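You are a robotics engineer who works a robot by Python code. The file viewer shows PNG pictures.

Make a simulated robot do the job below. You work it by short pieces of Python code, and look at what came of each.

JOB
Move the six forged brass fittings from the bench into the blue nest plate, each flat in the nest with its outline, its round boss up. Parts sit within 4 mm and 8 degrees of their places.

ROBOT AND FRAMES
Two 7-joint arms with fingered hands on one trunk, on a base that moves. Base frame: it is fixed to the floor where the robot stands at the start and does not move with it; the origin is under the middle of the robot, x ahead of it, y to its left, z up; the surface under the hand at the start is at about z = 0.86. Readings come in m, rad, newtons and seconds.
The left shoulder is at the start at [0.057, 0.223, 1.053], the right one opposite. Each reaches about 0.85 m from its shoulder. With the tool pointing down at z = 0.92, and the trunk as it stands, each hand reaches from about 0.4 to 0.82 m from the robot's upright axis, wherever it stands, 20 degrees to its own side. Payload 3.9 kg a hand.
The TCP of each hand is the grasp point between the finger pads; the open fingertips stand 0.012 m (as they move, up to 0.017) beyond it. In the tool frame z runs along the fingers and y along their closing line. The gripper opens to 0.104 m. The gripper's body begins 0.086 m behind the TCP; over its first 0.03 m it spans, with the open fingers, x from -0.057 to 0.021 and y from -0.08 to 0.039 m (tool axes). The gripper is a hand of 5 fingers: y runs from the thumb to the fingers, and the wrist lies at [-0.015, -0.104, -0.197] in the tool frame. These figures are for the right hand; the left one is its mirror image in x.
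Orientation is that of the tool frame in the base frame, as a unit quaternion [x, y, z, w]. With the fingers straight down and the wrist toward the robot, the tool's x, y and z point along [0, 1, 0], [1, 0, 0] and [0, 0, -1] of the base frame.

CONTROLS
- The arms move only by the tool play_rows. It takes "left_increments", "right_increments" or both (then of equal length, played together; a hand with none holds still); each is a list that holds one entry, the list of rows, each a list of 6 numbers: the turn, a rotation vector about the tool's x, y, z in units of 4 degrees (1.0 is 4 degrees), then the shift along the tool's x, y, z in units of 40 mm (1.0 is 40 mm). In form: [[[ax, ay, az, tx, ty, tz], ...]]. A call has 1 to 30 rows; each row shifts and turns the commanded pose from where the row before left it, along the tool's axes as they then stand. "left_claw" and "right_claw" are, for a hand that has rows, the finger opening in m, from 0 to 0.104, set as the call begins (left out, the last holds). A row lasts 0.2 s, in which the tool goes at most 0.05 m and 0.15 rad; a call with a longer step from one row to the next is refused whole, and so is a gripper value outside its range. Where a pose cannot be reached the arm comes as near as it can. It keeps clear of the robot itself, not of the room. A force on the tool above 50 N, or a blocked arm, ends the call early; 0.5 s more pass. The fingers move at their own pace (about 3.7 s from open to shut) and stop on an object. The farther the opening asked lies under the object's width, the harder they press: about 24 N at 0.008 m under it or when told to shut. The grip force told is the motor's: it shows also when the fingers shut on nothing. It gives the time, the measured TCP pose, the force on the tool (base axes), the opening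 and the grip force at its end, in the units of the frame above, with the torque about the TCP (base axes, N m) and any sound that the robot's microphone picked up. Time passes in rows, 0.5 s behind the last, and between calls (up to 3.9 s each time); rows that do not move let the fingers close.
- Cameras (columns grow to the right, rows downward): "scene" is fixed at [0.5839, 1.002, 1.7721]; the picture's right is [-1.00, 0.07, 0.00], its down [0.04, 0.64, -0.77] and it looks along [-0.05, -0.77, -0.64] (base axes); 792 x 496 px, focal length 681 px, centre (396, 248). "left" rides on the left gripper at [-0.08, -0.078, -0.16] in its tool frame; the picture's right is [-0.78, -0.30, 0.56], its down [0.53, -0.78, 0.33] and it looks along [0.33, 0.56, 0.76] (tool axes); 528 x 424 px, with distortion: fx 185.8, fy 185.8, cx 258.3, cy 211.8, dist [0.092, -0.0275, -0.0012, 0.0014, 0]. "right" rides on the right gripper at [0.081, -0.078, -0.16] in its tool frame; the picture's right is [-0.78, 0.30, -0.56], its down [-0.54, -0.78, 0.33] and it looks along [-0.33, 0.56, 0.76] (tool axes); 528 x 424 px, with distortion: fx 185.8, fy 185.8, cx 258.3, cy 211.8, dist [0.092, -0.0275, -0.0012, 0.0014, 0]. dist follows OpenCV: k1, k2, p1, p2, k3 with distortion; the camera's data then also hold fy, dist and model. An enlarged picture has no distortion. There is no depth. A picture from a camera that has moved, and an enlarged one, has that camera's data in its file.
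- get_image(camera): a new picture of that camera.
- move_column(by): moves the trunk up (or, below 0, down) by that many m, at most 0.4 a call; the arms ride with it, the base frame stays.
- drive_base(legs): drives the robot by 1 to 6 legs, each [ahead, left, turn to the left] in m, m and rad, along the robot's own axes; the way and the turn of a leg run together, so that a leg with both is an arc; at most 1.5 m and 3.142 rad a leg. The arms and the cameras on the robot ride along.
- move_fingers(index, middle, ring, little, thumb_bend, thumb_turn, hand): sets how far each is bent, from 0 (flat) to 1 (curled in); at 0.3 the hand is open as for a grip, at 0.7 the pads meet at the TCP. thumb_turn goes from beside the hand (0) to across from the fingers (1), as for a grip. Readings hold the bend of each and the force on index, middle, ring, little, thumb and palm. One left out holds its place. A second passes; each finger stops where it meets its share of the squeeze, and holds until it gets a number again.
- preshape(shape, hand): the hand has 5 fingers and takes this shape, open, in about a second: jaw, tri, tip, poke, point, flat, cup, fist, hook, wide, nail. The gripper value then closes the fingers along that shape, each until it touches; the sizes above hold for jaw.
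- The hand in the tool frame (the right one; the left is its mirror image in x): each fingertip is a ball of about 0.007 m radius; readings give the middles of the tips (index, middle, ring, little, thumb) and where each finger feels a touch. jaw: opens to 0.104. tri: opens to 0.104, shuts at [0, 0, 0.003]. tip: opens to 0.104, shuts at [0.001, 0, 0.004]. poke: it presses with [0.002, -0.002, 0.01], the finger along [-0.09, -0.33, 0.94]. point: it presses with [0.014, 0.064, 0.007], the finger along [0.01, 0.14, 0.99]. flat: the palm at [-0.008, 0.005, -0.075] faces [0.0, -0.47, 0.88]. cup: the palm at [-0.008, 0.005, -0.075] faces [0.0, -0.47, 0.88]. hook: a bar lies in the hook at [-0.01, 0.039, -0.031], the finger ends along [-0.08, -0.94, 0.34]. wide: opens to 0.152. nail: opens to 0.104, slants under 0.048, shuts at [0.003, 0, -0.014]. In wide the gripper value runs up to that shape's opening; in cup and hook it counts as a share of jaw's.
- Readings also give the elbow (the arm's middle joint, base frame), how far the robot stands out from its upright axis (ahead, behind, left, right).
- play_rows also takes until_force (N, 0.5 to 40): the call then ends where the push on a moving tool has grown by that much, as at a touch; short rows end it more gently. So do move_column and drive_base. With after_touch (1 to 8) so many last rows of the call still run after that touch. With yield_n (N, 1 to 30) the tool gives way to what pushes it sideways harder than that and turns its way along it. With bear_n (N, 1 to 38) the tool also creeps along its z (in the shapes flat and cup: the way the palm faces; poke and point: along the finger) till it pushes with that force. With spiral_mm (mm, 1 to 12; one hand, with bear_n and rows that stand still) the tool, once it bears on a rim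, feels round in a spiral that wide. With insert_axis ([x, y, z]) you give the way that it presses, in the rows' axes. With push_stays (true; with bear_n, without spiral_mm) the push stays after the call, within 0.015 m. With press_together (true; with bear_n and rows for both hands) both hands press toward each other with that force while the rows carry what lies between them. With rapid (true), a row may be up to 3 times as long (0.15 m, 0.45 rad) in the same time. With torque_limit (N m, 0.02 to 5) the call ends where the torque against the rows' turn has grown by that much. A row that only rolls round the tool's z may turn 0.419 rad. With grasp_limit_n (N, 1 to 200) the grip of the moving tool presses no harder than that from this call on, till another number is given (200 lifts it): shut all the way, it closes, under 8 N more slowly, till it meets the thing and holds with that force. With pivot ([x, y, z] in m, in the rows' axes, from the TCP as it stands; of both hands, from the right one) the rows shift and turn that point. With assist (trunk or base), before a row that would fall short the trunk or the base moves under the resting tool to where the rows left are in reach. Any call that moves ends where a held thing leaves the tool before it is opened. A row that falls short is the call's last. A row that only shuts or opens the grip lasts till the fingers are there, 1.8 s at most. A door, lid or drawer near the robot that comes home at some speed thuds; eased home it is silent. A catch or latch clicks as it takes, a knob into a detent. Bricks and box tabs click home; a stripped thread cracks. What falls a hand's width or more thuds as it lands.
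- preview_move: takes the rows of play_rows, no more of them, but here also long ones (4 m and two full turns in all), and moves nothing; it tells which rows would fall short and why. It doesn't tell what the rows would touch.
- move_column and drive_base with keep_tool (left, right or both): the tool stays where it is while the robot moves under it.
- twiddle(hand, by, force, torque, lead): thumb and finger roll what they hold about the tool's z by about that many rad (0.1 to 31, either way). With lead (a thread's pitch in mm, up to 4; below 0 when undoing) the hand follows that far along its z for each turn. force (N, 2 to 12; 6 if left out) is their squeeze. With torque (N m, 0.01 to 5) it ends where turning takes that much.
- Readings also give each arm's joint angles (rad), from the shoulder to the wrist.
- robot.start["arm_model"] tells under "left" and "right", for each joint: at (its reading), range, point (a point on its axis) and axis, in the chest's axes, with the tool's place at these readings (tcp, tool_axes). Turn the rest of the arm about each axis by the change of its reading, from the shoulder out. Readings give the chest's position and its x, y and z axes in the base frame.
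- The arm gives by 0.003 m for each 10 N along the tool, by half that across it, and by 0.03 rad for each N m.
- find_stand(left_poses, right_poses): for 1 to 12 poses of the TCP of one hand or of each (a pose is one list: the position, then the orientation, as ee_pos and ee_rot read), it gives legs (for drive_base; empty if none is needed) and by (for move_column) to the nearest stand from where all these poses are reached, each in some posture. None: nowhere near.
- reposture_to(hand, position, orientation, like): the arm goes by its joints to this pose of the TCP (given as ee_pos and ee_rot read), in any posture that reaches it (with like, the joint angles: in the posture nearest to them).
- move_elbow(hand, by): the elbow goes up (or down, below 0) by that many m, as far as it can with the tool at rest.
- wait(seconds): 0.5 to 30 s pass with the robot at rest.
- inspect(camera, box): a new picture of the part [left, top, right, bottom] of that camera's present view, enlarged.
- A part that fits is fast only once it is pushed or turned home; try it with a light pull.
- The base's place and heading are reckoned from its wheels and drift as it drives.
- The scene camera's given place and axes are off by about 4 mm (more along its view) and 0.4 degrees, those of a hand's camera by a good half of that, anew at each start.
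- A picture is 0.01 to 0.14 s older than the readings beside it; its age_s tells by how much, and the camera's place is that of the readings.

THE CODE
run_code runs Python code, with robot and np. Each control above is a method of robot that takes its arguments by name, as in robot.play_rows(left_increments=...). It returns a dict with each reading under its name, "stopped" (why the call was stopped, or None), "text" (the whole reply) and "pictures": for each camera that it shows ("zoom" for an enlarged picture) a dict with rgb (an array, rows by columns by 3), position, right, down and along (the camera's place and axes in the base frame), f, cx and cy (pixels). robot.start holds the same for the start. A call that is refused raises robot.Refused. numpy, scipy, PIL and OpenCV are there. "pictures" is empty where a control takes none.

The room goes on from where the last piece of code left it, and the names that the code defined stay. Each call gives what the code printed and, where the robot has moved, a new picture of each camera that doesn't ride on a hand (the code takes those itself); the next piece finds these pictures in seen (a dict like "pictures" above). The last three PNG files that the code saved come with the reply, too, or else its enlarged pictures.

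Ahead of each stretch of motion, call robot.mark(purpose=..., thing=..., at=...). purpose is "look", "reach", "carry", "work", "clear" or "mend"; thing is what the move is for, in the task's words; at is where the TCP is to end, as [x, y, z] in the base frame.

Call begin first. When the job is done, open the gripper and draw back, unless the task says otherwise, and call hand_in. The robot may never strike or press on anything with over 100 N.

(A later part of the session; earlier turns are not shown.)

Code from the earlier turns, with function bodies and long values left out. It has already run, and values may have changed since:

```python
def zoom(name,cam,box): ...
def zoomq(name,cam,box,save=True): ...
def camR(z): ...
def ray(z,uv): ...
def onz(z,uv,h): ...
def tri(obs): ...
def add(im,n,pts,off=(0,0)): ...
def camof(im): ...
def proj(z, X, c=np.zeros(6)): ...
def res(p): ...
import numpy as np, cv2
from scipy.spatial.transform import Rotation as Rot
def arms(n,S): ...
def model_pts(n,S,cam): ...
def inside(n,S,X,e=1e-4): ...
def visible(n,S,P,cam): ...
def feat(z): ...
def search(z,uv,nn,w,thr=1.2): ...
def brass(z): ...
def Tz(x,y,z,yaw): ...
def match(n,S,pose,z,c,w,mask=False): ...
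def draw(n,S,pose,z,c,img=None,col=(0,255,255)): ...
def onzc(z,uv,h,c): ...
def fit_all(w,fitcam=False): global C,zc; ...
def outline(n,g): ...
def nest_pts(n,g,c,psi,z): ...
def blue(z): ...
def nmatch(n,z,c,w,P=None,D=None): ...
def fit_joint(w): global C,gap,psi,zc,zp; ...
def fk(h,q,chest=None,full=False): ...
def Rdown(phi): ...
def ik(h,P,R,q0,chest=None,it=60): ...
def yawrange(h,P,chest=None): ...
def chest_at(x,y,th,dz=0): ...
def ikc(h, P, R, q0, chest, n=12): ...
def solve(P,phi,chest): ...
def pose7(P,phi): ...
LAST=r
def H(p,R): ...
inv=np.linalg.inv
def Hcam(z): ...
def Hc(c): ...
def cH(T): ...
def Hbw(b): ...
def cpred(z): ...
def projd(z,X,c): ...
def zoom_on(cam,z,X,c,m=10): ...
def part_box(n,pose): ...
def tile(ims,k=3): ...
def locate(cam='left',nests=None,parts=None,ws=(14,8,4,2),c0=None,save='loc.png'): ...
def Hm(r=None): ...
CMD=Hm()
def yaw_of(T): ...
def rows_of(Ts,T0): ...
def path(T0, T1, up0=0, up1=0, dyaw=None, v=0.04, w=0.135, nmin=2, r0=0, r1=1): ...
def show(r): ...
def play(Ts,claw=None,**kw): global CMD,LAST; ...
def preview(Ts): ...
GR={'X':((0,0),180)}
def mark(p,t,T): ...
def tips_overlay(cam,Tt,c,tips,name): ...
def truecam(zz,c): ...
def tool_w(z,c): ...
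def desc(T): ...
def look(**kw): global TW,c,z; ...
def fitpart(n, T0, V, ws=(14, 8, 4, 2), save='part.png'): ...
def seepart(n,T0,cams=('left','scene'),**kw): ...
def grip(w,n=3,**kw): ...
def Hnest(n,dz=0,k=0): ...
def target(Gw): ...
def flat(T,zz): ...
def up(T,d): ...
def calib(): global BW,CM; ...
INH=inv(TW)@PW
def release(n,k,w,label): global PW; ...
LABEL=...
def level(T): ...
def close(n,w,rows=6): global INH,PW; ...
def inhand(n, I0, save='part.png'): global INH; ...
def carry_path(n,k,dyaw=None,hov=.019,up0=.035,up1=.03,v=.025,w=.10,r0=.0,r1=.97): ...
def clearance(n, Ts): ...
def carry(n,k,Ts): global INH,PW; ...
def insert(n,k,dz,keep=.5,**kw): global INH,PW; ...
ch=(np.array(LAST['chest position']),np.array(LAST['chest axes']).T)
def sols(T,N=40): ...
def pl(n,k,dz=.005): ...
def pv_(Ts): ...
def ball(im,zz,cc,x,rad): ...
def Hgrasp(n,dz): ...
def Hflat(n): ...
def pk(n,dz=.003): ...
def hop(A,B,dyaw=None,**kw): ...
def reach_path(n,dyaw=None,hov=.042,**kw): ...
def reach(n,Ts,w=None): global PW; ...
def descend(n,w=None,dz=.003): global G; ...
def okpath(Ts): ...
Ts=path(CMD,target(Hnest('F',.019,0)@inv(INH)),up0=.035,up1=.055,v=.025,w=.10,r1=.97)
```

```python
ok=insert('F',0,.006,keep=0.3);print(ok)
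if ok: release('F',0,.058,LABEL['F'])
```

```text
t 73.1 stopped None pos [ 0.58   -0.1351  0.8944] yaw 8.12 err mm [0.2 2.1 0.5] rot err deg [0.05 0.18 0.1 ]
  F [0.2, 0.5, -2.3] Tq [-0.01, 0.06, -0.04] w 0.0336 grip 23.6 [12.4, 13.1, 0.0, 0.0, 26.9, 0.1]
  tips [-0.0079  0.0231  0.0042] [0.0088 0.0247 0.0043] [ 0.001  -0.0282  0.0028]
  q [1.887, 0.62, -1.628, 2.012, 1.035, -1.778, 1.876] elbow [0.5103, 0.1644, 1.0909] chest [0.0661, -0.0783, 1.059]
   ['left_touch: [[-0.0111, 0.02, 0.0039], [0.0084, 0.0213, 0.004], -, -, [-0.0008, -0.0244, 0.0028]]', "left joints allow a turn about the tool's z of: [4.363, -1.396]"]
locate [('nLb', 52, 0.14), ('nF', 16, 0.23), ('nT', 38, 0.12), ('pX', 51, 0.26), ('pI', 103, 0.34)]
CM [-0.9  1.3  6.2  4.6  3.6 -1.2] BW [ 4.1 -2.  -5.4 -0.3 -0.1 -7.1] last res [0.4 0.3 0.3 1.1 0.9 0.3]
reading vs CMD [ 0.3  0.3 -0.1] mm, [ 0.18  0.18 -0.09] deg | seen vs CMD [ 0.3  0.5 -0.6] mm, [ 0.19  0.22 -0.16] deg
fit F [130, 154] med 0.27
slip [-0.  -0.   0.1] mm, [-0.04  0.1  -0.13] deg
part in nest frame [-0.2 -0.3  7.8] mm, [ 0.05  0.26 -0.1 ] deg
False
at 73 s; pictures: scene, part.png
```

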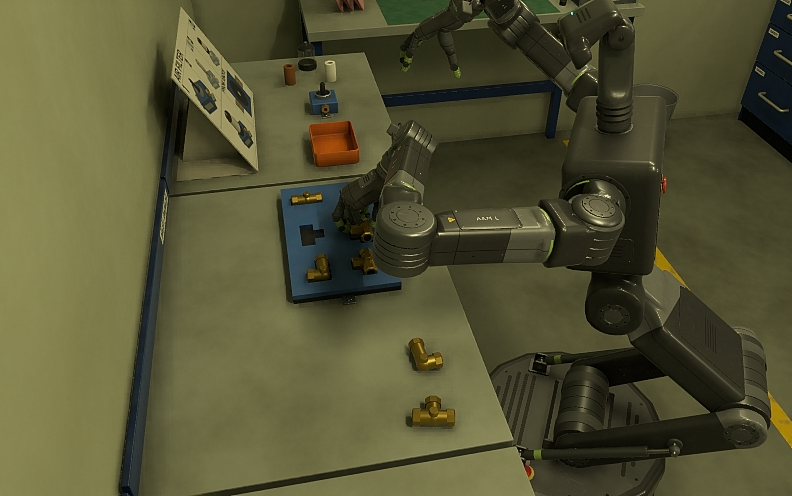

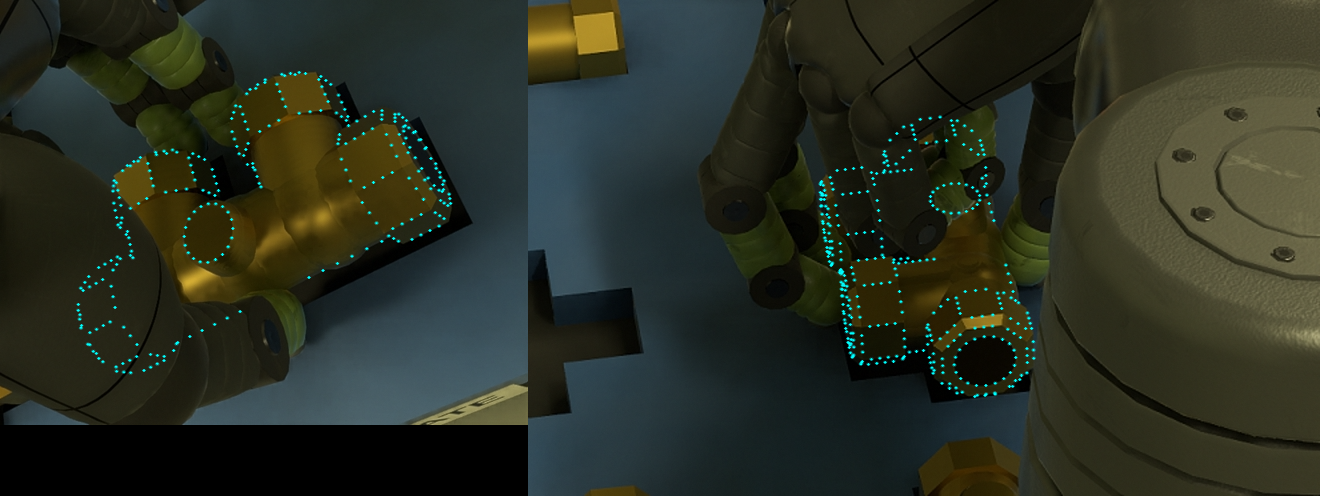

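```python
release('F',0,.058,LABEL['F'])
```

```text
t 74.8 stopped None pos [ 0.5798 -0.1372  0.8958] yaw 8.29 err mm [-0.  -0.   1.9] rot err deg [-0.13  0.33  0.26]
  F [-1.0, 0.2, 3.2] Tq [-0.01, 0.14, -0.04] w 0.0625 grip 0.0 [0.1, 0.0, 0.1, 0.0, 3.2, 0.0]
  tips [-0.0091  0.036   0.004 ] [0.0091 0.0357 0.0032] [ 0.     -0.0404  0.0031]
  q [1.885, 0.62, -1.627, 2.009, 1.037, -1.775, 1.874] elbow [0.5103, 0.1644, 1.0909] chest [0.0665, -0.0784, 1.059]
   ['left_touch: [-, -, -, -, [-0.0031, -0.0457, 0.0117]]', "left joints allow a turn about the tool's z of: [4.363, -1.396]"]
locate [('nLb', 52, 0.13), ('nT', 34, 0.17), ('pX', 54, 0.28), ('pI', 106, 0.33)]
CM [-0.9  1.3  6.2  4.6  3.6 -1.3] BW [ 4.1 -2.1 -5.4 -0.3 -0.1 -7.1] last res [ 0.5  0.1 -0.2  0.9 -0.1 -1.6]
reading vs CMD [-0.8  0.5 -0.8] mm, [ 0.26  0.01 -0.27] deg | seen vs CMD [-0.4  0.7 -0.9] mm, [ 0.33  0.07 -0.23] deg
fit F [133, 127] med 0.27
part in nest frame [ 1.3  1.1 -0. ] mm, [-0.09 -0.06 -0.19] deg
at 75 s; pictures: scene, part.png
```

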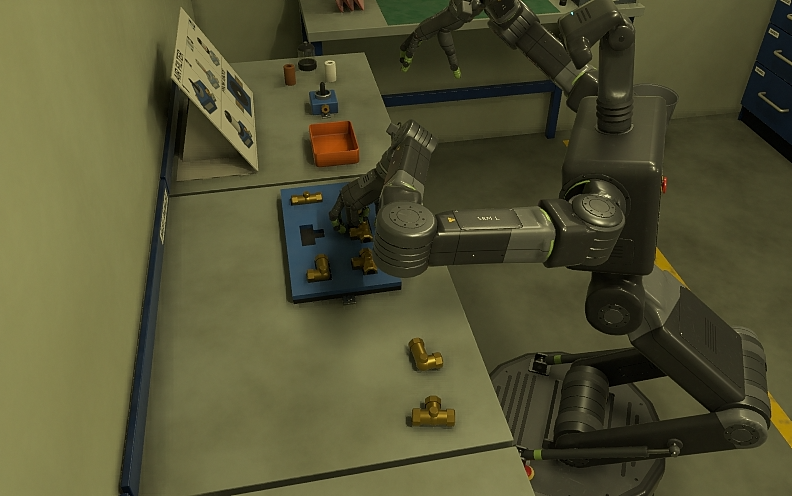

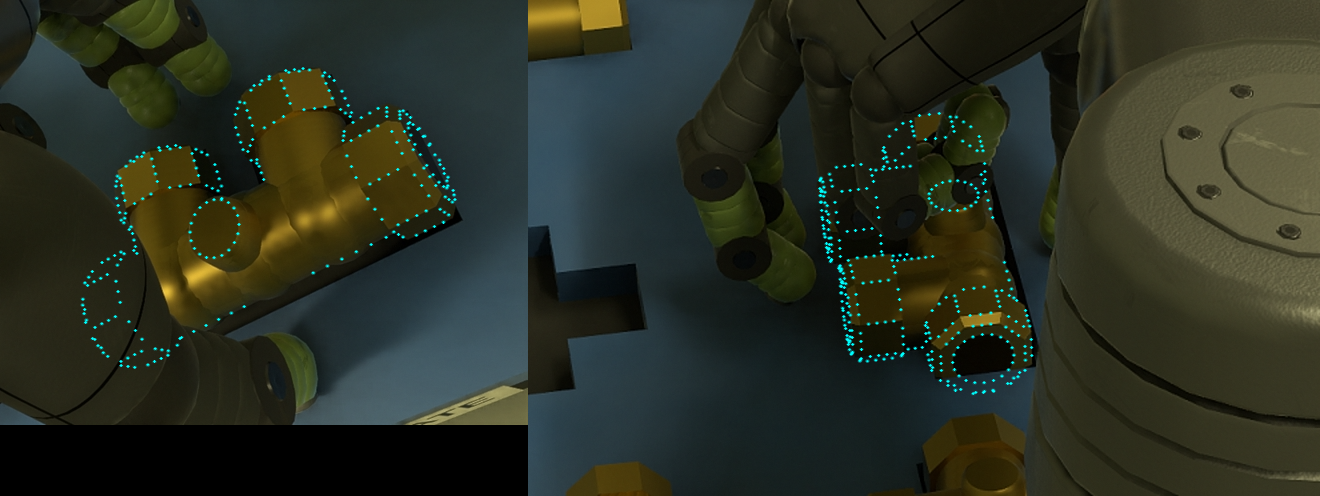

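```python
def reach_path(n,dyaw=None,hov=.042,r0=.03,r1=.97,up0=.025,up1=.04,**kw):
    T=pk(n,hov);A=up(CMD,.028)
    return [up(CMD,.010),A]+path(A,T,up0=up0,up1=up1,dyaw=dyaw,r0=r0,r1=r1,**kw)
GR['T']=((0,.0102),-90)
for r0 in (.3,.4,.5,.6,.7):
    Ts=reach_path('T',r0=r0);print('T',r0,end=' ');okpath(Ts+[pk('T')]+hop(pk('T'),pl('T',0)))
GR['Lb']=((.018,-.0055),180)
for r0 in (.5,.6,.7,.8):
    Ts=reach_path('Lb',r0=r0);print('Lb',r0,end=' ');okpath(Ts+[pk('Lb')])
```

```text
T 0.3 23 left hand would fall short: row 12, 13, 14, 15, 16, 17, 18, 19, 20, 21 (row 12: joint 1, 6 at its end (1 is at the shoulder); short by 0.008 m and 0.035 rad; another posture of the arm reaches the last pose; with assist the robot looks for a place from which the rows are in reach)
T 0.4 24 left hand would fall short: row 13, 14, 15, 16, 17, 18, 19, 20, 21, 22 (row 13: joint 1, 6 at its end (1 is at the shoulder); short by 0.028 m and 0.122 rad; another posture of the arm reaches the last pose; with assist the robot looks for a place from which the rows are in reach)
T 0.5 26 every row is in reach
T 0.6 27 every row is in reach
T 0.7 28 every row is in reach
Lb 0.5 22 left hand would fall short: row 17, 18, 19, 20 (row 17: joint 1, 3, 6 at its end (1 is at the shoulder); short by 0.01 m and 0.07 rad; another posture of the arm reaches the last pose; with assist the robot looks for a place from which the rows are in reach)
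Lb 0.6 23 left hand would fall short: row 17, 18, 19, 20, 21 (row 17: joint 1, 3, 6 at its end (1 is at the shoulder); short by 0.008 m and 0.07 rad; another posture of the arm reaches the last pose; with assist the robot looks for a place from which the rows are in reach)
Lb 0.7 24 left hand would fall short: row 9, 10, 20, 21 (row 9: joint 4 at its end (1 is at the shoulder); short by 0.008 m and 0.0 rad; another posture of the arm reaches the last pose; with assist the robot looks for a place from which the rows are in reach)
Lb 0.8 25 left hand would fall short: row 9, 10, 11 (row 9: joint 4 at its end (1 is at the shoulder); short by 0.008 m and 0.0 rad; another posture of the arm reaches the last pose; with assist the robot looks for a place from which the rows are in reach)
at 75 s; pictures: scene
```

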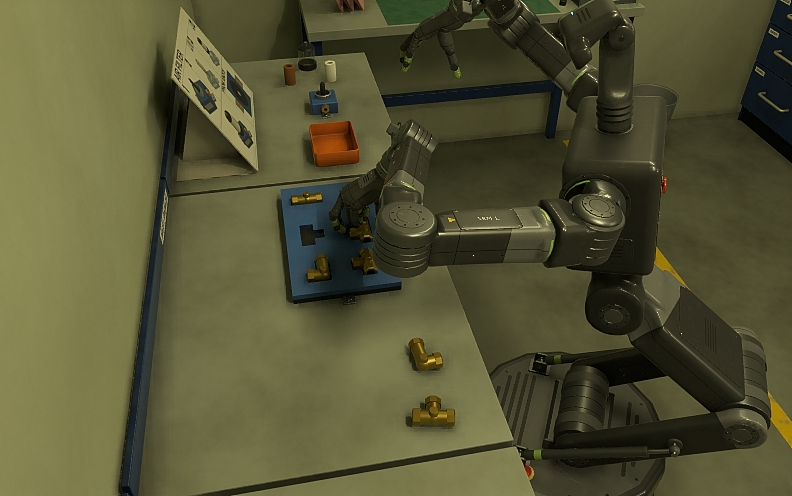

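```python
Ts=reach_path('T',r0=.65,r1=.96);clearance(None,Ts)
if okpath(Ts+[pk('T')]): print(reach('T',Ts))
```

```text
clearance mm [-9, 8, 21, 27, 49, 32, 33, 57, 75, 76, 76, 46, 46, 46, 45, 45, 44, 43, 42, 39, 35, 27, 12]
24 every row is in reach
t 80.6 stopped None pos [0.4773 0.3347 0.9143] yaw 84.27 err mm [-3.3 -0.1 -0.7] rot err deg [0.01 0.01 0.07]
  F [0.9, 0.0, 0.5] Tq [0.0, -0.01, 0.0] w 0.059 grip 0.0 [0.0, 0.1, 0.0, 0.0, 0.0, 0.0]
  tips [-0.0091  0.036   0.004 ] [0.0091 0.0357 0.0032] [ 0.     -0.0369  0.0032]
  q [1.114, 2.012, -0.895, 2.3, 1.306, -1.874, 2.187] elbow [0.2232, 0.4297, 1.1342] chest [0.0665, -0.0755, 1.0571]
   ["left joints allow a turn about the tool's z of: [4.887, -1.745]"]
locate [('pLb', 102, 0.2), ('pT', 252, 0.2)]
CM [-0.9  1.2  6.2  4.6  3.6 -1. ] BW [ 4.1 -2.1 -5.5 -0.4 -0.1 -6.9] last res [ 1.   1.  -0.1 -0.7 -0.9  1.2]
reading vs CMD [0.7 0.1 2.2] mm, [-0.14  0.11 -0.13] deg | seen vs CMD [1.  1.2 1.3] mm, [-0.16  0.02 -0.15] deg
fit T [238, 164] med 0.24
part vs known [ 0. -0. -0.] mm, [ 0.03 -0.05  0.01] deg
to go [-0.9 -1.4 37.8] mm, [ 0.17 -0.02  0.13] deg
True
at 81 s; pictures: scene, part.png
```

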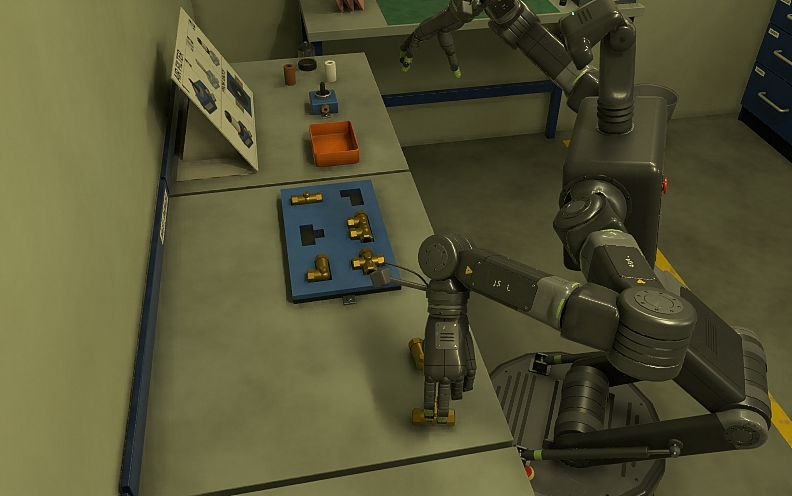

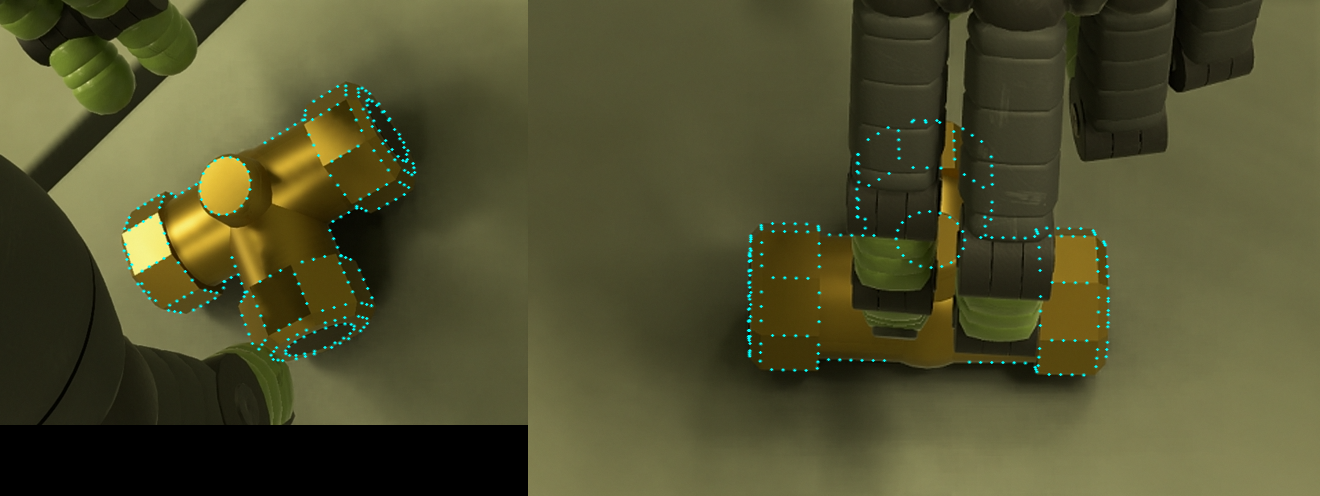

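```python
if descend('T',dz=.0035):
    close('T',.029)
    for r1 in (.97,.6,.4):
        Ts=carry_path('T',0,up1=.055,r1=r1);print(r1,end=' ');okpath(Ts)
    clearance('T',Ts)
```

```text
t 82.1 stopped None pos [0.4803 0.3339 0.8769] yaw 84.27 err mm [-1.1  0.6 -0.9] rot err deg [0.19 0.12 0.2 ]
  F [0.2, -0.3, -0.3] Tq [-0.01, -0.03, -0.01] w 0.059 grip 0.0 [0.0, 0.0, 0.1, 0.0, 0.0, 0.0]
  tips [-0.0091  0.036   0.004 ] [0.0091 0.0357 0.0032] [ 0.     -0.0369  0.0032]
  q [1.007, 2.005, -0.955, 2.316, 1.246, -1.759, 2.272] elbow [0.2307, 0.4271, 1.142] chest [0.0665, -0.0755, 1.0575]
   ["left joints allow a turn about the tool's z of: [1.396, -0.873]"]
locate [('pT', 224, 0.21)]
CM [-0.9  1.2  6.2  4.9  3.8 -0.7] BW [ 4.1 -2.2 -5.5 -0.4 -0.1 -6.5] last res [-0.4  1.1 -0.4  0.1 -0.1  0.4]
reading vs CMD [ 0.5 -0.2  0.9] mm, [-0.34  0.12 -0.29] deg | seen vs CMD [-0.2  0.7  1.1] mm, [-0.34  0.11 -0.31] deg
left to go [1.3 0.4 0.2] mm, [ 0.18 -0.09  0.14] deg
t 83.7 stopped None pos [0.4793 0.3338 0.8781] yaw 84.27 err mm [-0.8 -0.1  0.6] rot err deg [0.18 0.01 0.2 ]
  F [0.3, 0.6, -0.6] Tq [0.01, -0.02, 0.01] w 0.0358 grip 22.8 [11.9, 11.0, 0.0, 0.1, 22.8, 0.0]
  tips [-0.0084  0.0257  0.0042] [0.0077 0.0257 0.0035] [ 0.0003 -0.0285  0.0033]
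  q [1.009, 2.011, -0.96, 2.318, 1.246, -1.754, 2.272] elbow [0.2321, 0.4251, 1.1462] chest [0.0665, -0.0755, 1.0575]
   ['left_touch: [[-0.0085, 0.0225, 0.0036], [0.0084, 0.0215, 0.0046], -, -, [0.0, -0.0243, 0.0023]]', "left joints allow a turn about the tool's z of: [1.396, -0.873]"]
fit T [192] med 0.2
shift [ 0.6  0.5 -0. ] mm, [ 0.18  0.05 -0.41] deg | tool in part [-0.6 -0.5  3.5] mm, [-0.22 -0.09  0.41] deg
0.97 27 every row is in reach
0.6 27 every row is in reach
0.4 32 every row is in reach
clearance mm [2, 6, 12, 18, 29, 35, 40, 43, 21, 23, 19, 20, 22, 24, 25, 58, 59, 60, 62, 64, 44, 45, 25, 26, 26, 27, 27, 26, 44, 35, 18, 9]
at 84 s; pictures: scene, part.png
```

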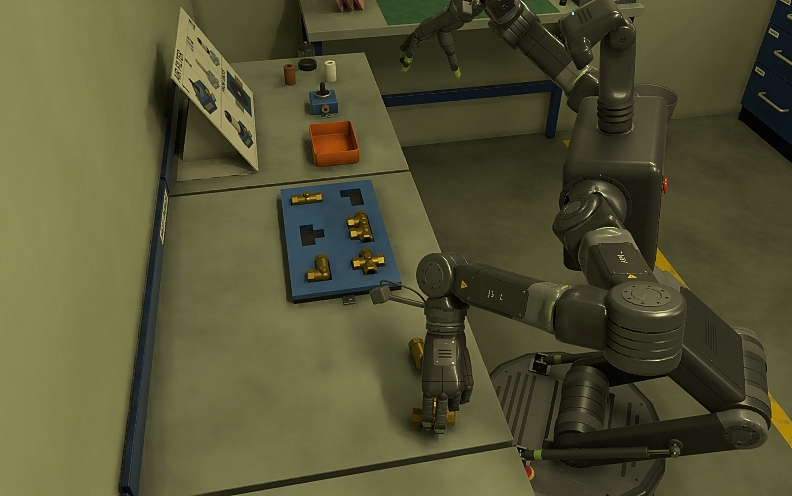

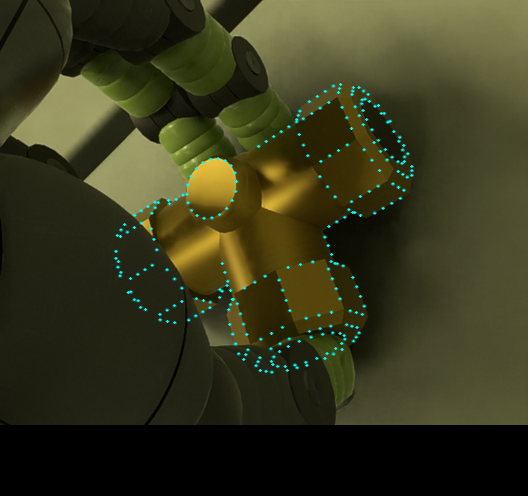

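```python
Ts=carry_path('T',0,up1=.055,r1=.55)
if okpath(Ts): carry('T',0,Ts)
```

```text
28 every row is in reach
t 90.4 stopped None pos [ 0.6802 -0.1275  0.9062] yaw 6.97 err mm [ 0.2  2.1 -1.4] rot err deg [ 0.32 -0.01  0.01]
  F [0.0, -0.2, -2.9] Tq [0.01, 0.03, -0.03] w 0.0358 grip 21.1 [10.6, 10.0, 0.1, 0.0, 20.8, 0.0]
  tips [-0.0084  0.0257  0.0042] [0.0077 0.0257 0.0035] [ 0.0003 -0.0285  0.0033]
  q [1.595, 0.604, -1.22, 1.663, 0.81, -1.789, 1.382] elbow [0.5109, 0.1617, 1.0204] chest [0.0663, -0.0772, 1.06]
   ['left_touch: [[-0.0091, 0.0231, 0.0041], [0.0081, 0.0222, 0.004], -, -, [-0.0005, -0.0252, 0.0033]]', "left joints allow a turn about the tool's z of: [2.793, -1.745]"]
locate [('nT', 22, 0.4), ('pX', 138, 0.36), ('pLa', 49, 0.47), ('pI', 106, 0.26), ('pF', 197, 0.31)]
CM [-0.9  1.2  6.2  4.8  3.7 -0.8] BW [ 4.1 -2.2 -5.5 -0.3 -0.1 -6.6] last res [-0.   0.7 -0.1 -2.  -0.1  0.6]
reading vs CMD [1.2 0.2 2.1] mm, [-0.    0.43 -0.11] deg | seen vs CMD [0.8 0.8 2. ] mm, [-0.1   0.37 -0.08] deg
fit T [114, 108] med 0.18
slip [ 0.3 -0.1 -0.4] mm, [ 0.07 -0.08  0.17] deg
part in nest frame [ 1.2 -1.  16.6] mm, [-0.03 -0.45  0.25] deg
at 90 s; pictures: scene, loc.png, part.png
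```

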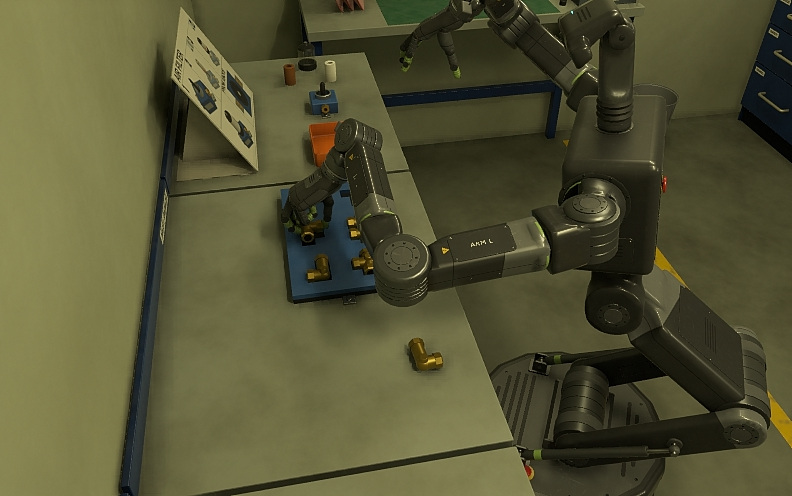

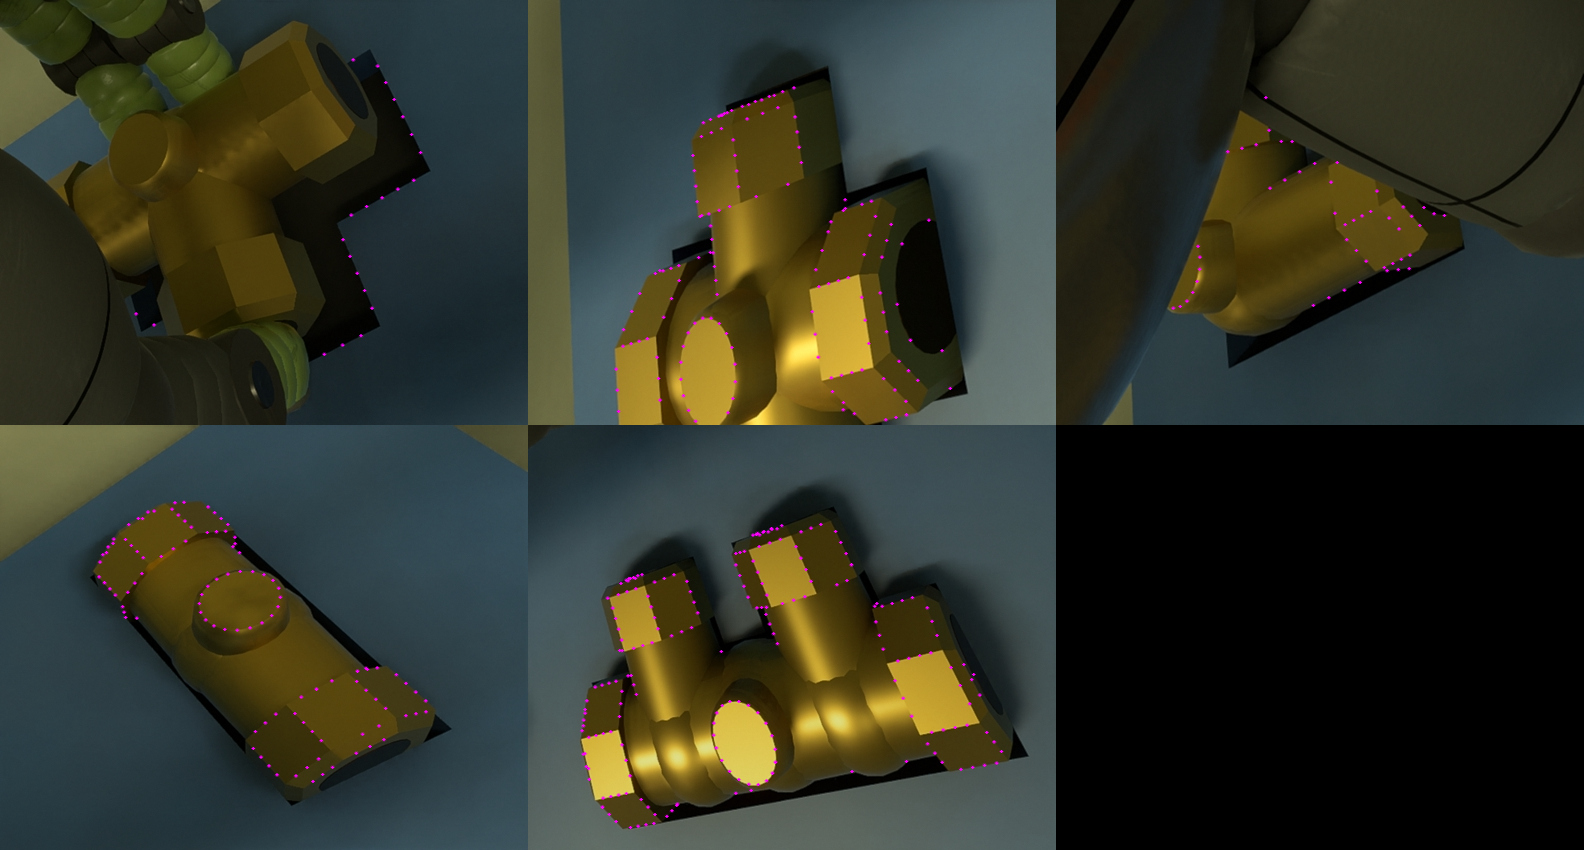

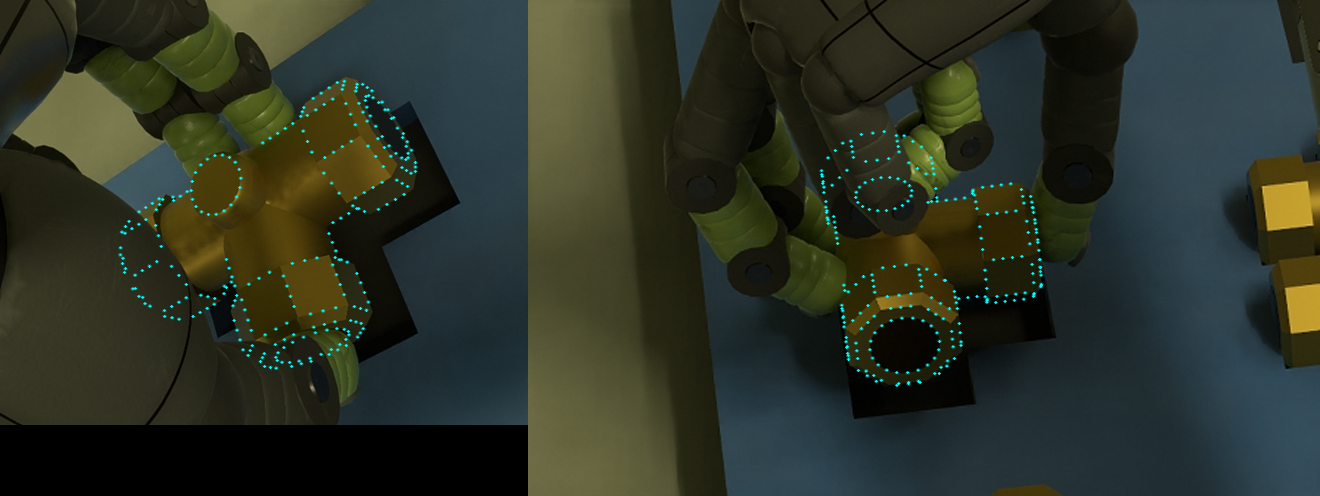

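```python
ok=insert('T',0,.0042,keep=1);print(ok)
if ok: release('T',0,.060,LABEL['T'])
```

```text
t 91.9 stopped None pos [ 0.6797 -0.1289  0.8945] yaw 6.97 err mm [ 0.5  2.  -0.7] rot err deg [ 0.32 -0.01  0.26]
  F [-0.7, -0.7, -3.4] Tq [-0.01, 0.01, -0.01] w 0.0358 grip 21.0 [10.5, 9.9, 0.0, 0.0, 20.8, 0.0]
  tips [-0.0084  0.0257  0.0042] [0.0077 0.0257 0.0035] [ 0.0003 -0.0285  0.0033]
  q [1.573, 0.606, -1.227, 1.672, 0.794, -1.775, 1.396] elbow [0.5111, 0.1589, 1.0178] chest [0.0663, -0.0773, 1.06]
   ['left_touch: [[-0.0088, 0.0215, 0.0049], [0.0092, 0.0226, 0.0043], -, -, [0.0006, -0.0258, 0.0027]]', "left joints allow a turn about the tool's z of: [2.793, -1.745]"]
locate [('nT', 18, 0.42), ('pX', 125, 0.38), ('pLa', 41, 0.48), ('pI', 104, 0.28), ('pF', 202, 0.29)]
CM [-0.8  1.2  6.2  4.8  3.7 -0.8] BW [ 4.1 -2.2 -5.5 -0.3 -0.1 -6.6] last res [-0.6  0.8  0.6 -0.8  0.5 -1.1]
reading vs CMD [2.6 0.4 1.9] mm, [-0.05  0.33 -0.4 ] deg | seen vs CMD [1.6 0.5 1.5] mm, [-0.07  0.37 -0.33] deg
fit T [106, 113] med 0.2
slip [-0.1  0.   0. ] mm, [-0.03  0.07 -0.04] deg
part in nest frame [0.6 0.3 4.7] mm, [-0.04 -0.38  0.21] deg
True
t 93.5 stopped None pos [ 0.6797 -0.1289  0.895 ] yaw 6.89 err mm [ 0.5  2.  -0.2] rot err deg [ 0.33 -0.17  0.19]
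  F [0.0, -1.0, 1.2] Tq [-0.06, 0.01, -0.02] w 0.0615 grip 0.1 [0.0, 0.1, 0.1, 0.0, 0.0, 0.1]
  tips [-0.0087  0.0372  0.004 ] [0.0083 0.037  0.0042] [ 0.0002 -0.038   0.0035]
  q [1.574, 0.606, -1.227, 1.67, 0.792, -1.775, 1.395] elbow [0.5085, 0.16, 1.0171] chest [0.0659, -0.0772, 1.06]
   ["left joints allow a turn about the tool's z of: [2.793, -1.745]"]
locate [('pX', 122, 0.37), ('pLa', 43, 0.51), ('pI', 106, 0.22), ('pF', 205, 0.3)]
CM [-0.8  1.2  6.2  4.7  3.8 -0.8] BW [ 4.1 -2.2 -5.5 -0.4 -0.  -6.7] last res [-0.1  0.  -0.7 -1.1  2.2  0.7]
reading vs CMD [ 1.  -0.1  0.1] mm, [-0.01  0.32 -0.27] deg | seen vs CMD [1.1 0.4 0.8] mm, [-0.14  0.38 -0.31] deg
fit T [103, 103] med 0.23
part in nest frame [ 0.3  1.1 -0.1] mm, [ 0.02 -0.01 -0.05] deg
at 93 s; pictures: scene, part.png
```

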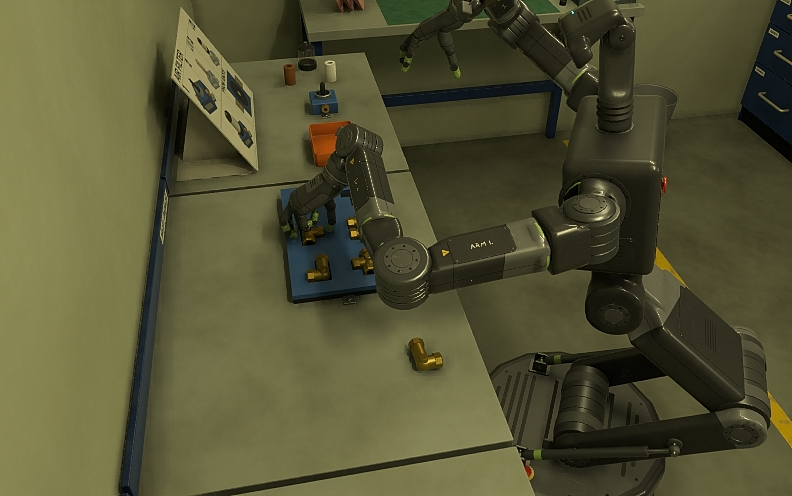

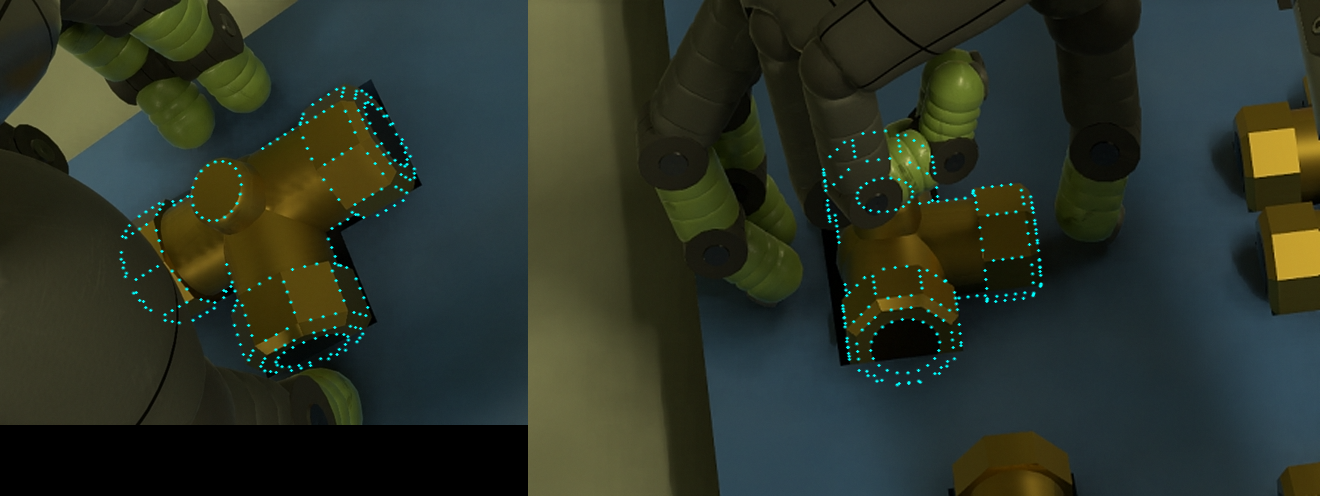

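```python
def thin(Ts,n): return [Ts[i] for i in np.unique(np.round(np.linspace(0,len(Ts)-1,n)).astype(int))]
GR['Lb']=((.018,-.0055),180)
for r0 in (.65,.72,.8,.85):
    Ts=reach_path('Lb',r0=r0,r1=.96);print('A',r0,end=' ');ok=okpath(Ts+[pk('Lb')])
    for r1 in (.97,.5):
        print('    +carry',r1,end=' ');pv_(thin(Ts,15)+[pk('Lb')]+thin(path(up(pk('Lb'),.012),pl('Lb',0),up0=.035,up1=.055,dyaw=-184,v=.025,w=.1,r1=r1),14))
GR['Lb']=((.020,-.001),0)
Ts=reach_path('Lb');print('B',end=' ');pv_(thin(Ts,10)+[pk('Lb')]+thin(path(up(pk('Lb'),.012),pl('Lb',0),up0=.035,up1=.055,dyaw=176,v=.025,w=.1,r1=.97),19))
```

```text
A 0.65 25 left hand would fall short: row 19, 20, 21, 22, 23 (row 19: joint 1, 3, 6 at its end (1 is at the shoulder); short by 0.01 m and 0.105 rad; another posture of the arm reaches the last pose; with assist the robot looks for a place from which the rows are in reach)
    +carry 0.97 30 left hand would fall short: row 12, 13, 14, 15, 16, 17, 18 (row 12: joint 1, 3, 6 at its end (1 is at the shoulder); short by 0.011 m and 0.105 rad; another posture of the arm reaches the last pose; with assist the robot looks for a place from which the rows are in reach)
    +carry 0.5 30 left hand would fall short: row 12, 13, 14, 15, 16, 17, 18, 19, 21, 22, 23 (row 12: joint 1, 3, 6 at its end (1 is at the shoulder); short by 0.011 m and 0.105 rad; another posture of the arm reaches the last pose; with assist the robot looks for a place from which the rows are in reach)
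A 0.72 25 left hand would fall short: row 17, 18, 19, 20, 21, 22, 23 (row 17: joint 1, 6 at its end (1 is at the shoulder); short by 0.006 m and 0.07 rad; another posture of the arm reaches the last pose; with assist the robot looks for a place from which the rows are in reach)
    +carry 0.97 30 left hand would fall short: row 11, 12, 13, 14, 15, 16, 17, 18 (row 11: joint 1, 6 at its end (1 is at the shoulder); short by 0.006 m and 0.07 rad; another posture of the arm reaches the last pose; with assist the robot looks for a place from which the rows are in reach)
    +carry 0.5 30 left hand would fall short: row 11, 12, 13, 14, 15, 16, 17, 18, 19, 20, 21, 22, 23 (row 11: joint 1, 6 at its end (1 is at the shoulder); short by 0.006 m and 0.07 rad; another posture of the arm reaches the last pose; with assist the robot looks for a place from which the rows are in reach)
A 0.8 26 left hand would fall short: row 16 (row 16: joint 4, 6 at its end (1 is at the shoulder); short by 0.005 m and 0.122 rad; another posture of the arm reaches the last pose; with assist the robot looks for a place from which the rows are in reach)
    +carry 0.97 30 left hand would fall short: row 10, 30 (row 10: joint 4, 6 at its end (1 is at the shoulder); short by 0.005 m and 0.122 rad; another posture of the arm reaches the last pose; with assist the robot looks for a place from which the rows are in reach)
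    +carry 0.5 30 left hand would fall short: row 10, 20, 21, 22, 23, 30 (row 10: joint 4, 6 at its end (1 is at the shoulder); short by 0.005 m and 0.122 rad; another posture of the arm reaches the last pose; with assist the robot looks for a place from which the rows are in reach)
A 0.85 27 left hand would fall short: row 15 (row 15: joint 4 at its end (1 is at the shoulder); short by 0.005 m and 0.122 rad; another posture of the arm reaches the last pose; with assist the robot looks for a place from which the rows are in reach)
    +carry 0.97 30 left hand would fall short: row 9, 30 (row 9: joint 4 at its end (1 is at the shoulder); short by 0.006 m and 0.192 rad; another posture of the arm reaches the last pose; with assist the robot looks for a place from which the rows are in reach)
    +carry 0.5 30 left hand would fall short: row 9, 21, 22, 23, 30 (row 9: joint 4 at its end (1 is at the shoulder); short by 0.006 m and 0.192 rad; another posture of the arm reaches the last pose; with assist the robot looks for a place from which the rows are in reach)
B 30 every row is in reach
at 93 s; pictures: scene
```

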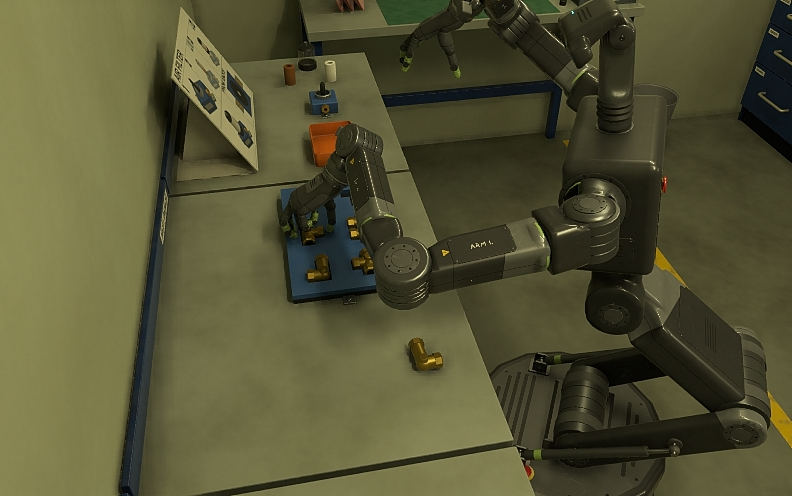

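```python
base=thin(Ts,8)+[pk('Lb')]+thin(path(up(pk('Lb'),.012),pl('Lb',0,.02),up0=.035,up1=.055,dyaw=176,v=.025,w=.1,r1=.97),19)
for rv in [(0,0,4),(3,0,0),(-3,0,0),(0,3,0),(0,-3,0)]:
    T=pl('Lb',0);T[:3,:3]=Rot.from_rotvec(np.radians(rv)).as_matrix()@T[:3,:3];print(rv,end=' ');pv_(base+[T,T])
q=np.array([2.05,-0.28,-2.37,0.58,2.23,-2.01,2.71]);pts=fk('left',q,ch,True)[2];print(pts)
TR=H(LAST['right_ee_pos'],Rot.from_quat(LAST['right_ee_rot']).as_matrix())
RP=np.array([[.024,.074,0],[.024,.07,-.04],[.024,.04,-.09],[.024,-.068,0],[.081,-.078,-.16],[-.015,-.104,-.197]])@TR[:3,:3].T+TR[:3,3]
seg=np.vstack([np.linspace(pts[i],pts[i+1],20) for i in range(2,6)])
print(np.round(np.linalg.norm(RP[:,None]-seg[None],axis=2).min(1),3))
```

```text
(0, 0, 4) 30 every row is in reach
(3, 0, 0) 30 every row is in reach
(-3, 0, 0) 30 every row is in reach
(0, 3, 0) 30 every row is in reach
(0, -3, 0) 30 every row is in reach
[[ 0.1624  0.0481  1.0546]
 [ 0.19    0.1119  1.0546]
 [ 0.2616  0.0513  1.0841]
 [ 0.4241 -0.1025  1.1377]
 [ 0.4828 -0.182   1.1383]
 [ 0.5823 -0.3591  1.106 ]
 [ 0.5783 -0.3262  1.0622]]
[0.093 0.109 0.151 0.177 0.204 0.3  ]
at 93 s; pictures: scene
```

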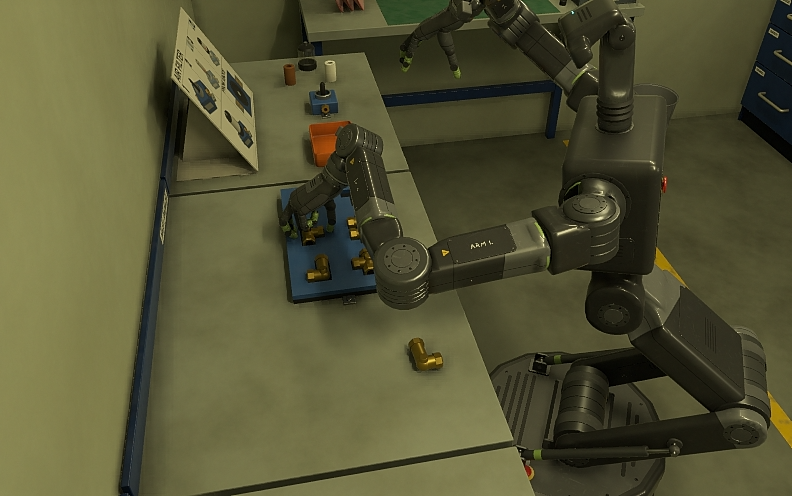

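```python
GR['Lb']=((.0197,-.0005),0)
Ts=reach_path('Lb');clearance(None,Ts)
if okpath(Ts+[pk('Lb')]) and reach('Lb',Ts,.077) and descend('Lb',dz=.0028): close('Lb',.045)
```

```text
clearance mm [-9, 8, 20, 27, 30, 32, 33, 34, 56, 56, 78, 77, 45, 40, 27, 12]
17 every row is in reach
t 97.7 stopped None pos [0.4869 0.2134 0.9154] yaw -79.22 err mm [-1.   0.4  0.4] rot err deg [-0.01  0.34  0.07]
  F [-0.1, 0.5, -0.4] Tq [-0.02, -0.03, 0.0] w 0.0792 grip 0.0 [0.0, 0.0, 0.0, 0.0, 0.0, 0.0]
  tips [-0.0092  0.0465  0.0043] [0.0084 0.0459 0.004 ] [-0.0003 -0.0466  0.0028]
  q [1.539, 1.991, -1.248, 2.047, 2.227, -1.272, -0.955] elbow [0.2051, 0.4403, 1.0837] chest [0.0634, -0.0751, 1.0607]
   ["left joints allow a turn about the tool's z of: [1.222, -1.222]"]
locate [('nLb', 49, 0.17), ('pLb', 166, 0.14), ('pX', 185, 0.24), ('pLa', 73, 0.33), ('pI', 94, 0.3), ('pF', 199, 0.25), ('pT', 134, 0.15)]
CM [-0.8  1.2  6.2  4.7  3.8 -0.8] BW [ 4.1 -2.2 -5.4 -0.4 -0.  -6.6] last res [-0.5 -0.8 -0.8 -0.  -0.7  0.2]
reading vs CMD [-1.1 -0.7 -1.1] mm, [-0.1  -0.27 -0.14] deg | seen vs CMD [-0.8 -1.  -0. ] mm, [-0.08 -0.31 -0.13] deg
fit Lb [171, 116] med 0.12
part vs known [ 0.   0.  -0.1] mm, [-0.11 -0.04 -0.  ] deg
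to go [ 1.  1. 39.] mm, [0.08 0.31 0.13] deg
t 99.1 stopped None pos [0.4884 0.214  0.8765] yaw -79.22 err mm [-0.7  1.8  0.7] rot err deg [0.25 0.09 0.2 ]
  F [-0.4, 0.2, 0.9] Tq [0.01, 0.03, 0.0] w 0.0792 grip 0.1 [0.1, 0.1, 0.0, 0.0, 0.0, 0.0]
  tips [-0.0092  0.0465  0.0043] [0.0084 0.0459 0.004 ] [-0.0003 -0.0466  0.0028]
  q [1.51, 2.0, -1.363, 2.068, 2.189, -1.152, -1.026] elbow [0.203, 0.4372, 1.0849] chest [0.0634, -0.0751, 1.0607]
   ["left joints allow a turn about the tool's z of: [1.571, -1.222]"]
locate [('nLb', 45, 0.08), ('pLb', 175, 0.16), ('pX', 174, 0.21), ('pLa', 85, 0.26), ('pI', 99, 0.26), ('pF', 189, 0.29), ('pT', 138, 0.17)]
CM [-0.9  1.2  6.2  4.9  3.9 -0.6] BW [ 4.  -2.1 -5.4 -0.3  0.  -6.4] last res [ 1.2 -0.1 -1.6  0.4  1.6  1. ]
reading vs CMD [-2.3 -3.3  0.5] mm, [ 0.21 -0.15 -0.18] deg | seen vs CMD [-0.7 -2.1  1.1] mm, [ 0.16 -0.1  -0.26] deg
left to go [-0.3  1.  -1.2] mm, [-0.24 -0.21  0.12] deg
t 100.7 stopped None pos [0.4869 0.2123 0.8763] yaw -79.22 err mm [-2.   1.2 -0.7] rot err deg [0.25 0.09 0.2 ]
  F [0.9, 0.3, -0.2] Tq [0.08, -0.03, 0.03] w 0.052 grip 22.1 [11.5, 11.5, 0.0, 0.0, 22.9, 0.0]
  tips [-0.0083  0.0337  0.0036] [0.0079 0.0344 0.0041] [-0.0001 -0.0362  0.0026]
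  q [1.508, 1.998, -1.356, 2.072, 2.185, -1.154, -1.018] elbow [0.203, 0.4372, 1.0849] chest [0.0632, -0.0752, 1.0607]
   ['left_touch: [[-0.009, 0.0293, 0.0037], [0.0082, 0.0305, 0.0038], -, -, [-0.0013, -0.0331, 0.0053]]', "left joints allow a turn about the tool's z of: [1.571, -1.222]"]
fit Lb [174] med 0.15
shift [-0.1  0.2 -0. ] mm, [-0.59 -0.87 -0.47] deg | tool in part [ 0.2 -0.3  3.2] mm, [1.63 1.43 0.47] deg
at 101 s; pictures: scene, part.png
```

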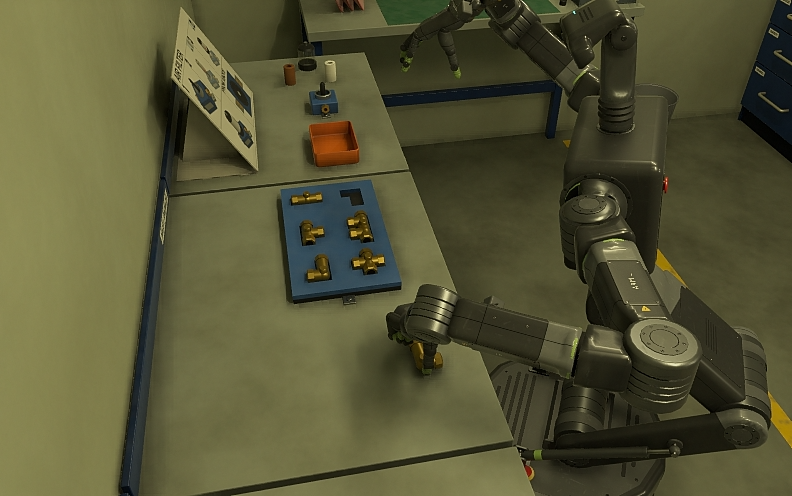

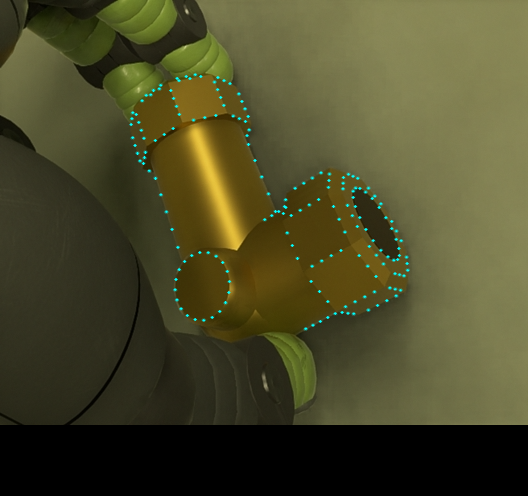

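```python
mark('carry',LABEL['Lb'],target(Hnest('Lb',.0045,0)@inv(INH)))
r=play([up(CMD,d) for d in (.002,.006,.011,.014)])
inhand('Lb',INH.copy())
Ts=path(CMD,target(Hnest('Lb',.020,0)@inv(INH)),up0=.035,up1=.055,dyaw=176,v=.028,w=.12,r1=.96);clearance('Lb',Ts);okpath(Ts)
```

```text
t 101.9 stopped None pos [0.4882 0.2117 0.89  ] yaw -79.22 err mm [-0.7  0.6 -1. ] rot err deg [0.25 0.09 0.2 ]
  F [-0.3, -0.6, -3.2] Tq [-0.03, 0.01, 0.0] w 0.0518 grip 20.5 [9.1, 11.0, 0.0, 0.0, 18.7, 0.1]
  tips [-0.0083  0.0337  0.0036] [0.0079 0.0344 0.0041] [-0.0001 -0.038   0.0031]
  q [1.515, 2.0, -1.314, 2.066, 2.199, -1.19, -0.998] elbow [0.2064, 0.442, 1.0846] chest [0.0637, -0.075, 1.0607]
   ['left_touch: [[-0.0089, 0.0302, 0.0041], [0.0081, 0.0303, 0.0044], -, -, [0.0016, -0.0328, 0.0048]]', "left joints allow a turn about the tool's z of: [1.396, -1.222]"]
fit Lb [175] med 0.13
shift [-0.1  0.6 -0.5] mm, [ 0.86 -0.28 -0.38] deg | tool in part [ 0.4 -0.8  3.6] mm, [0.77 1.72 0.84] deg
clearance mm [20, 32, 39, 43, 46, 49, 51, 53, 55, 37, 38, 19, 20, 21, 23, 24, 25, 26, 27, 27, 28, 28, 28, 27, 26, 26, 36, 20, 10]
29 every row is in reach
at 102 s; pictures: scene, part.png
```

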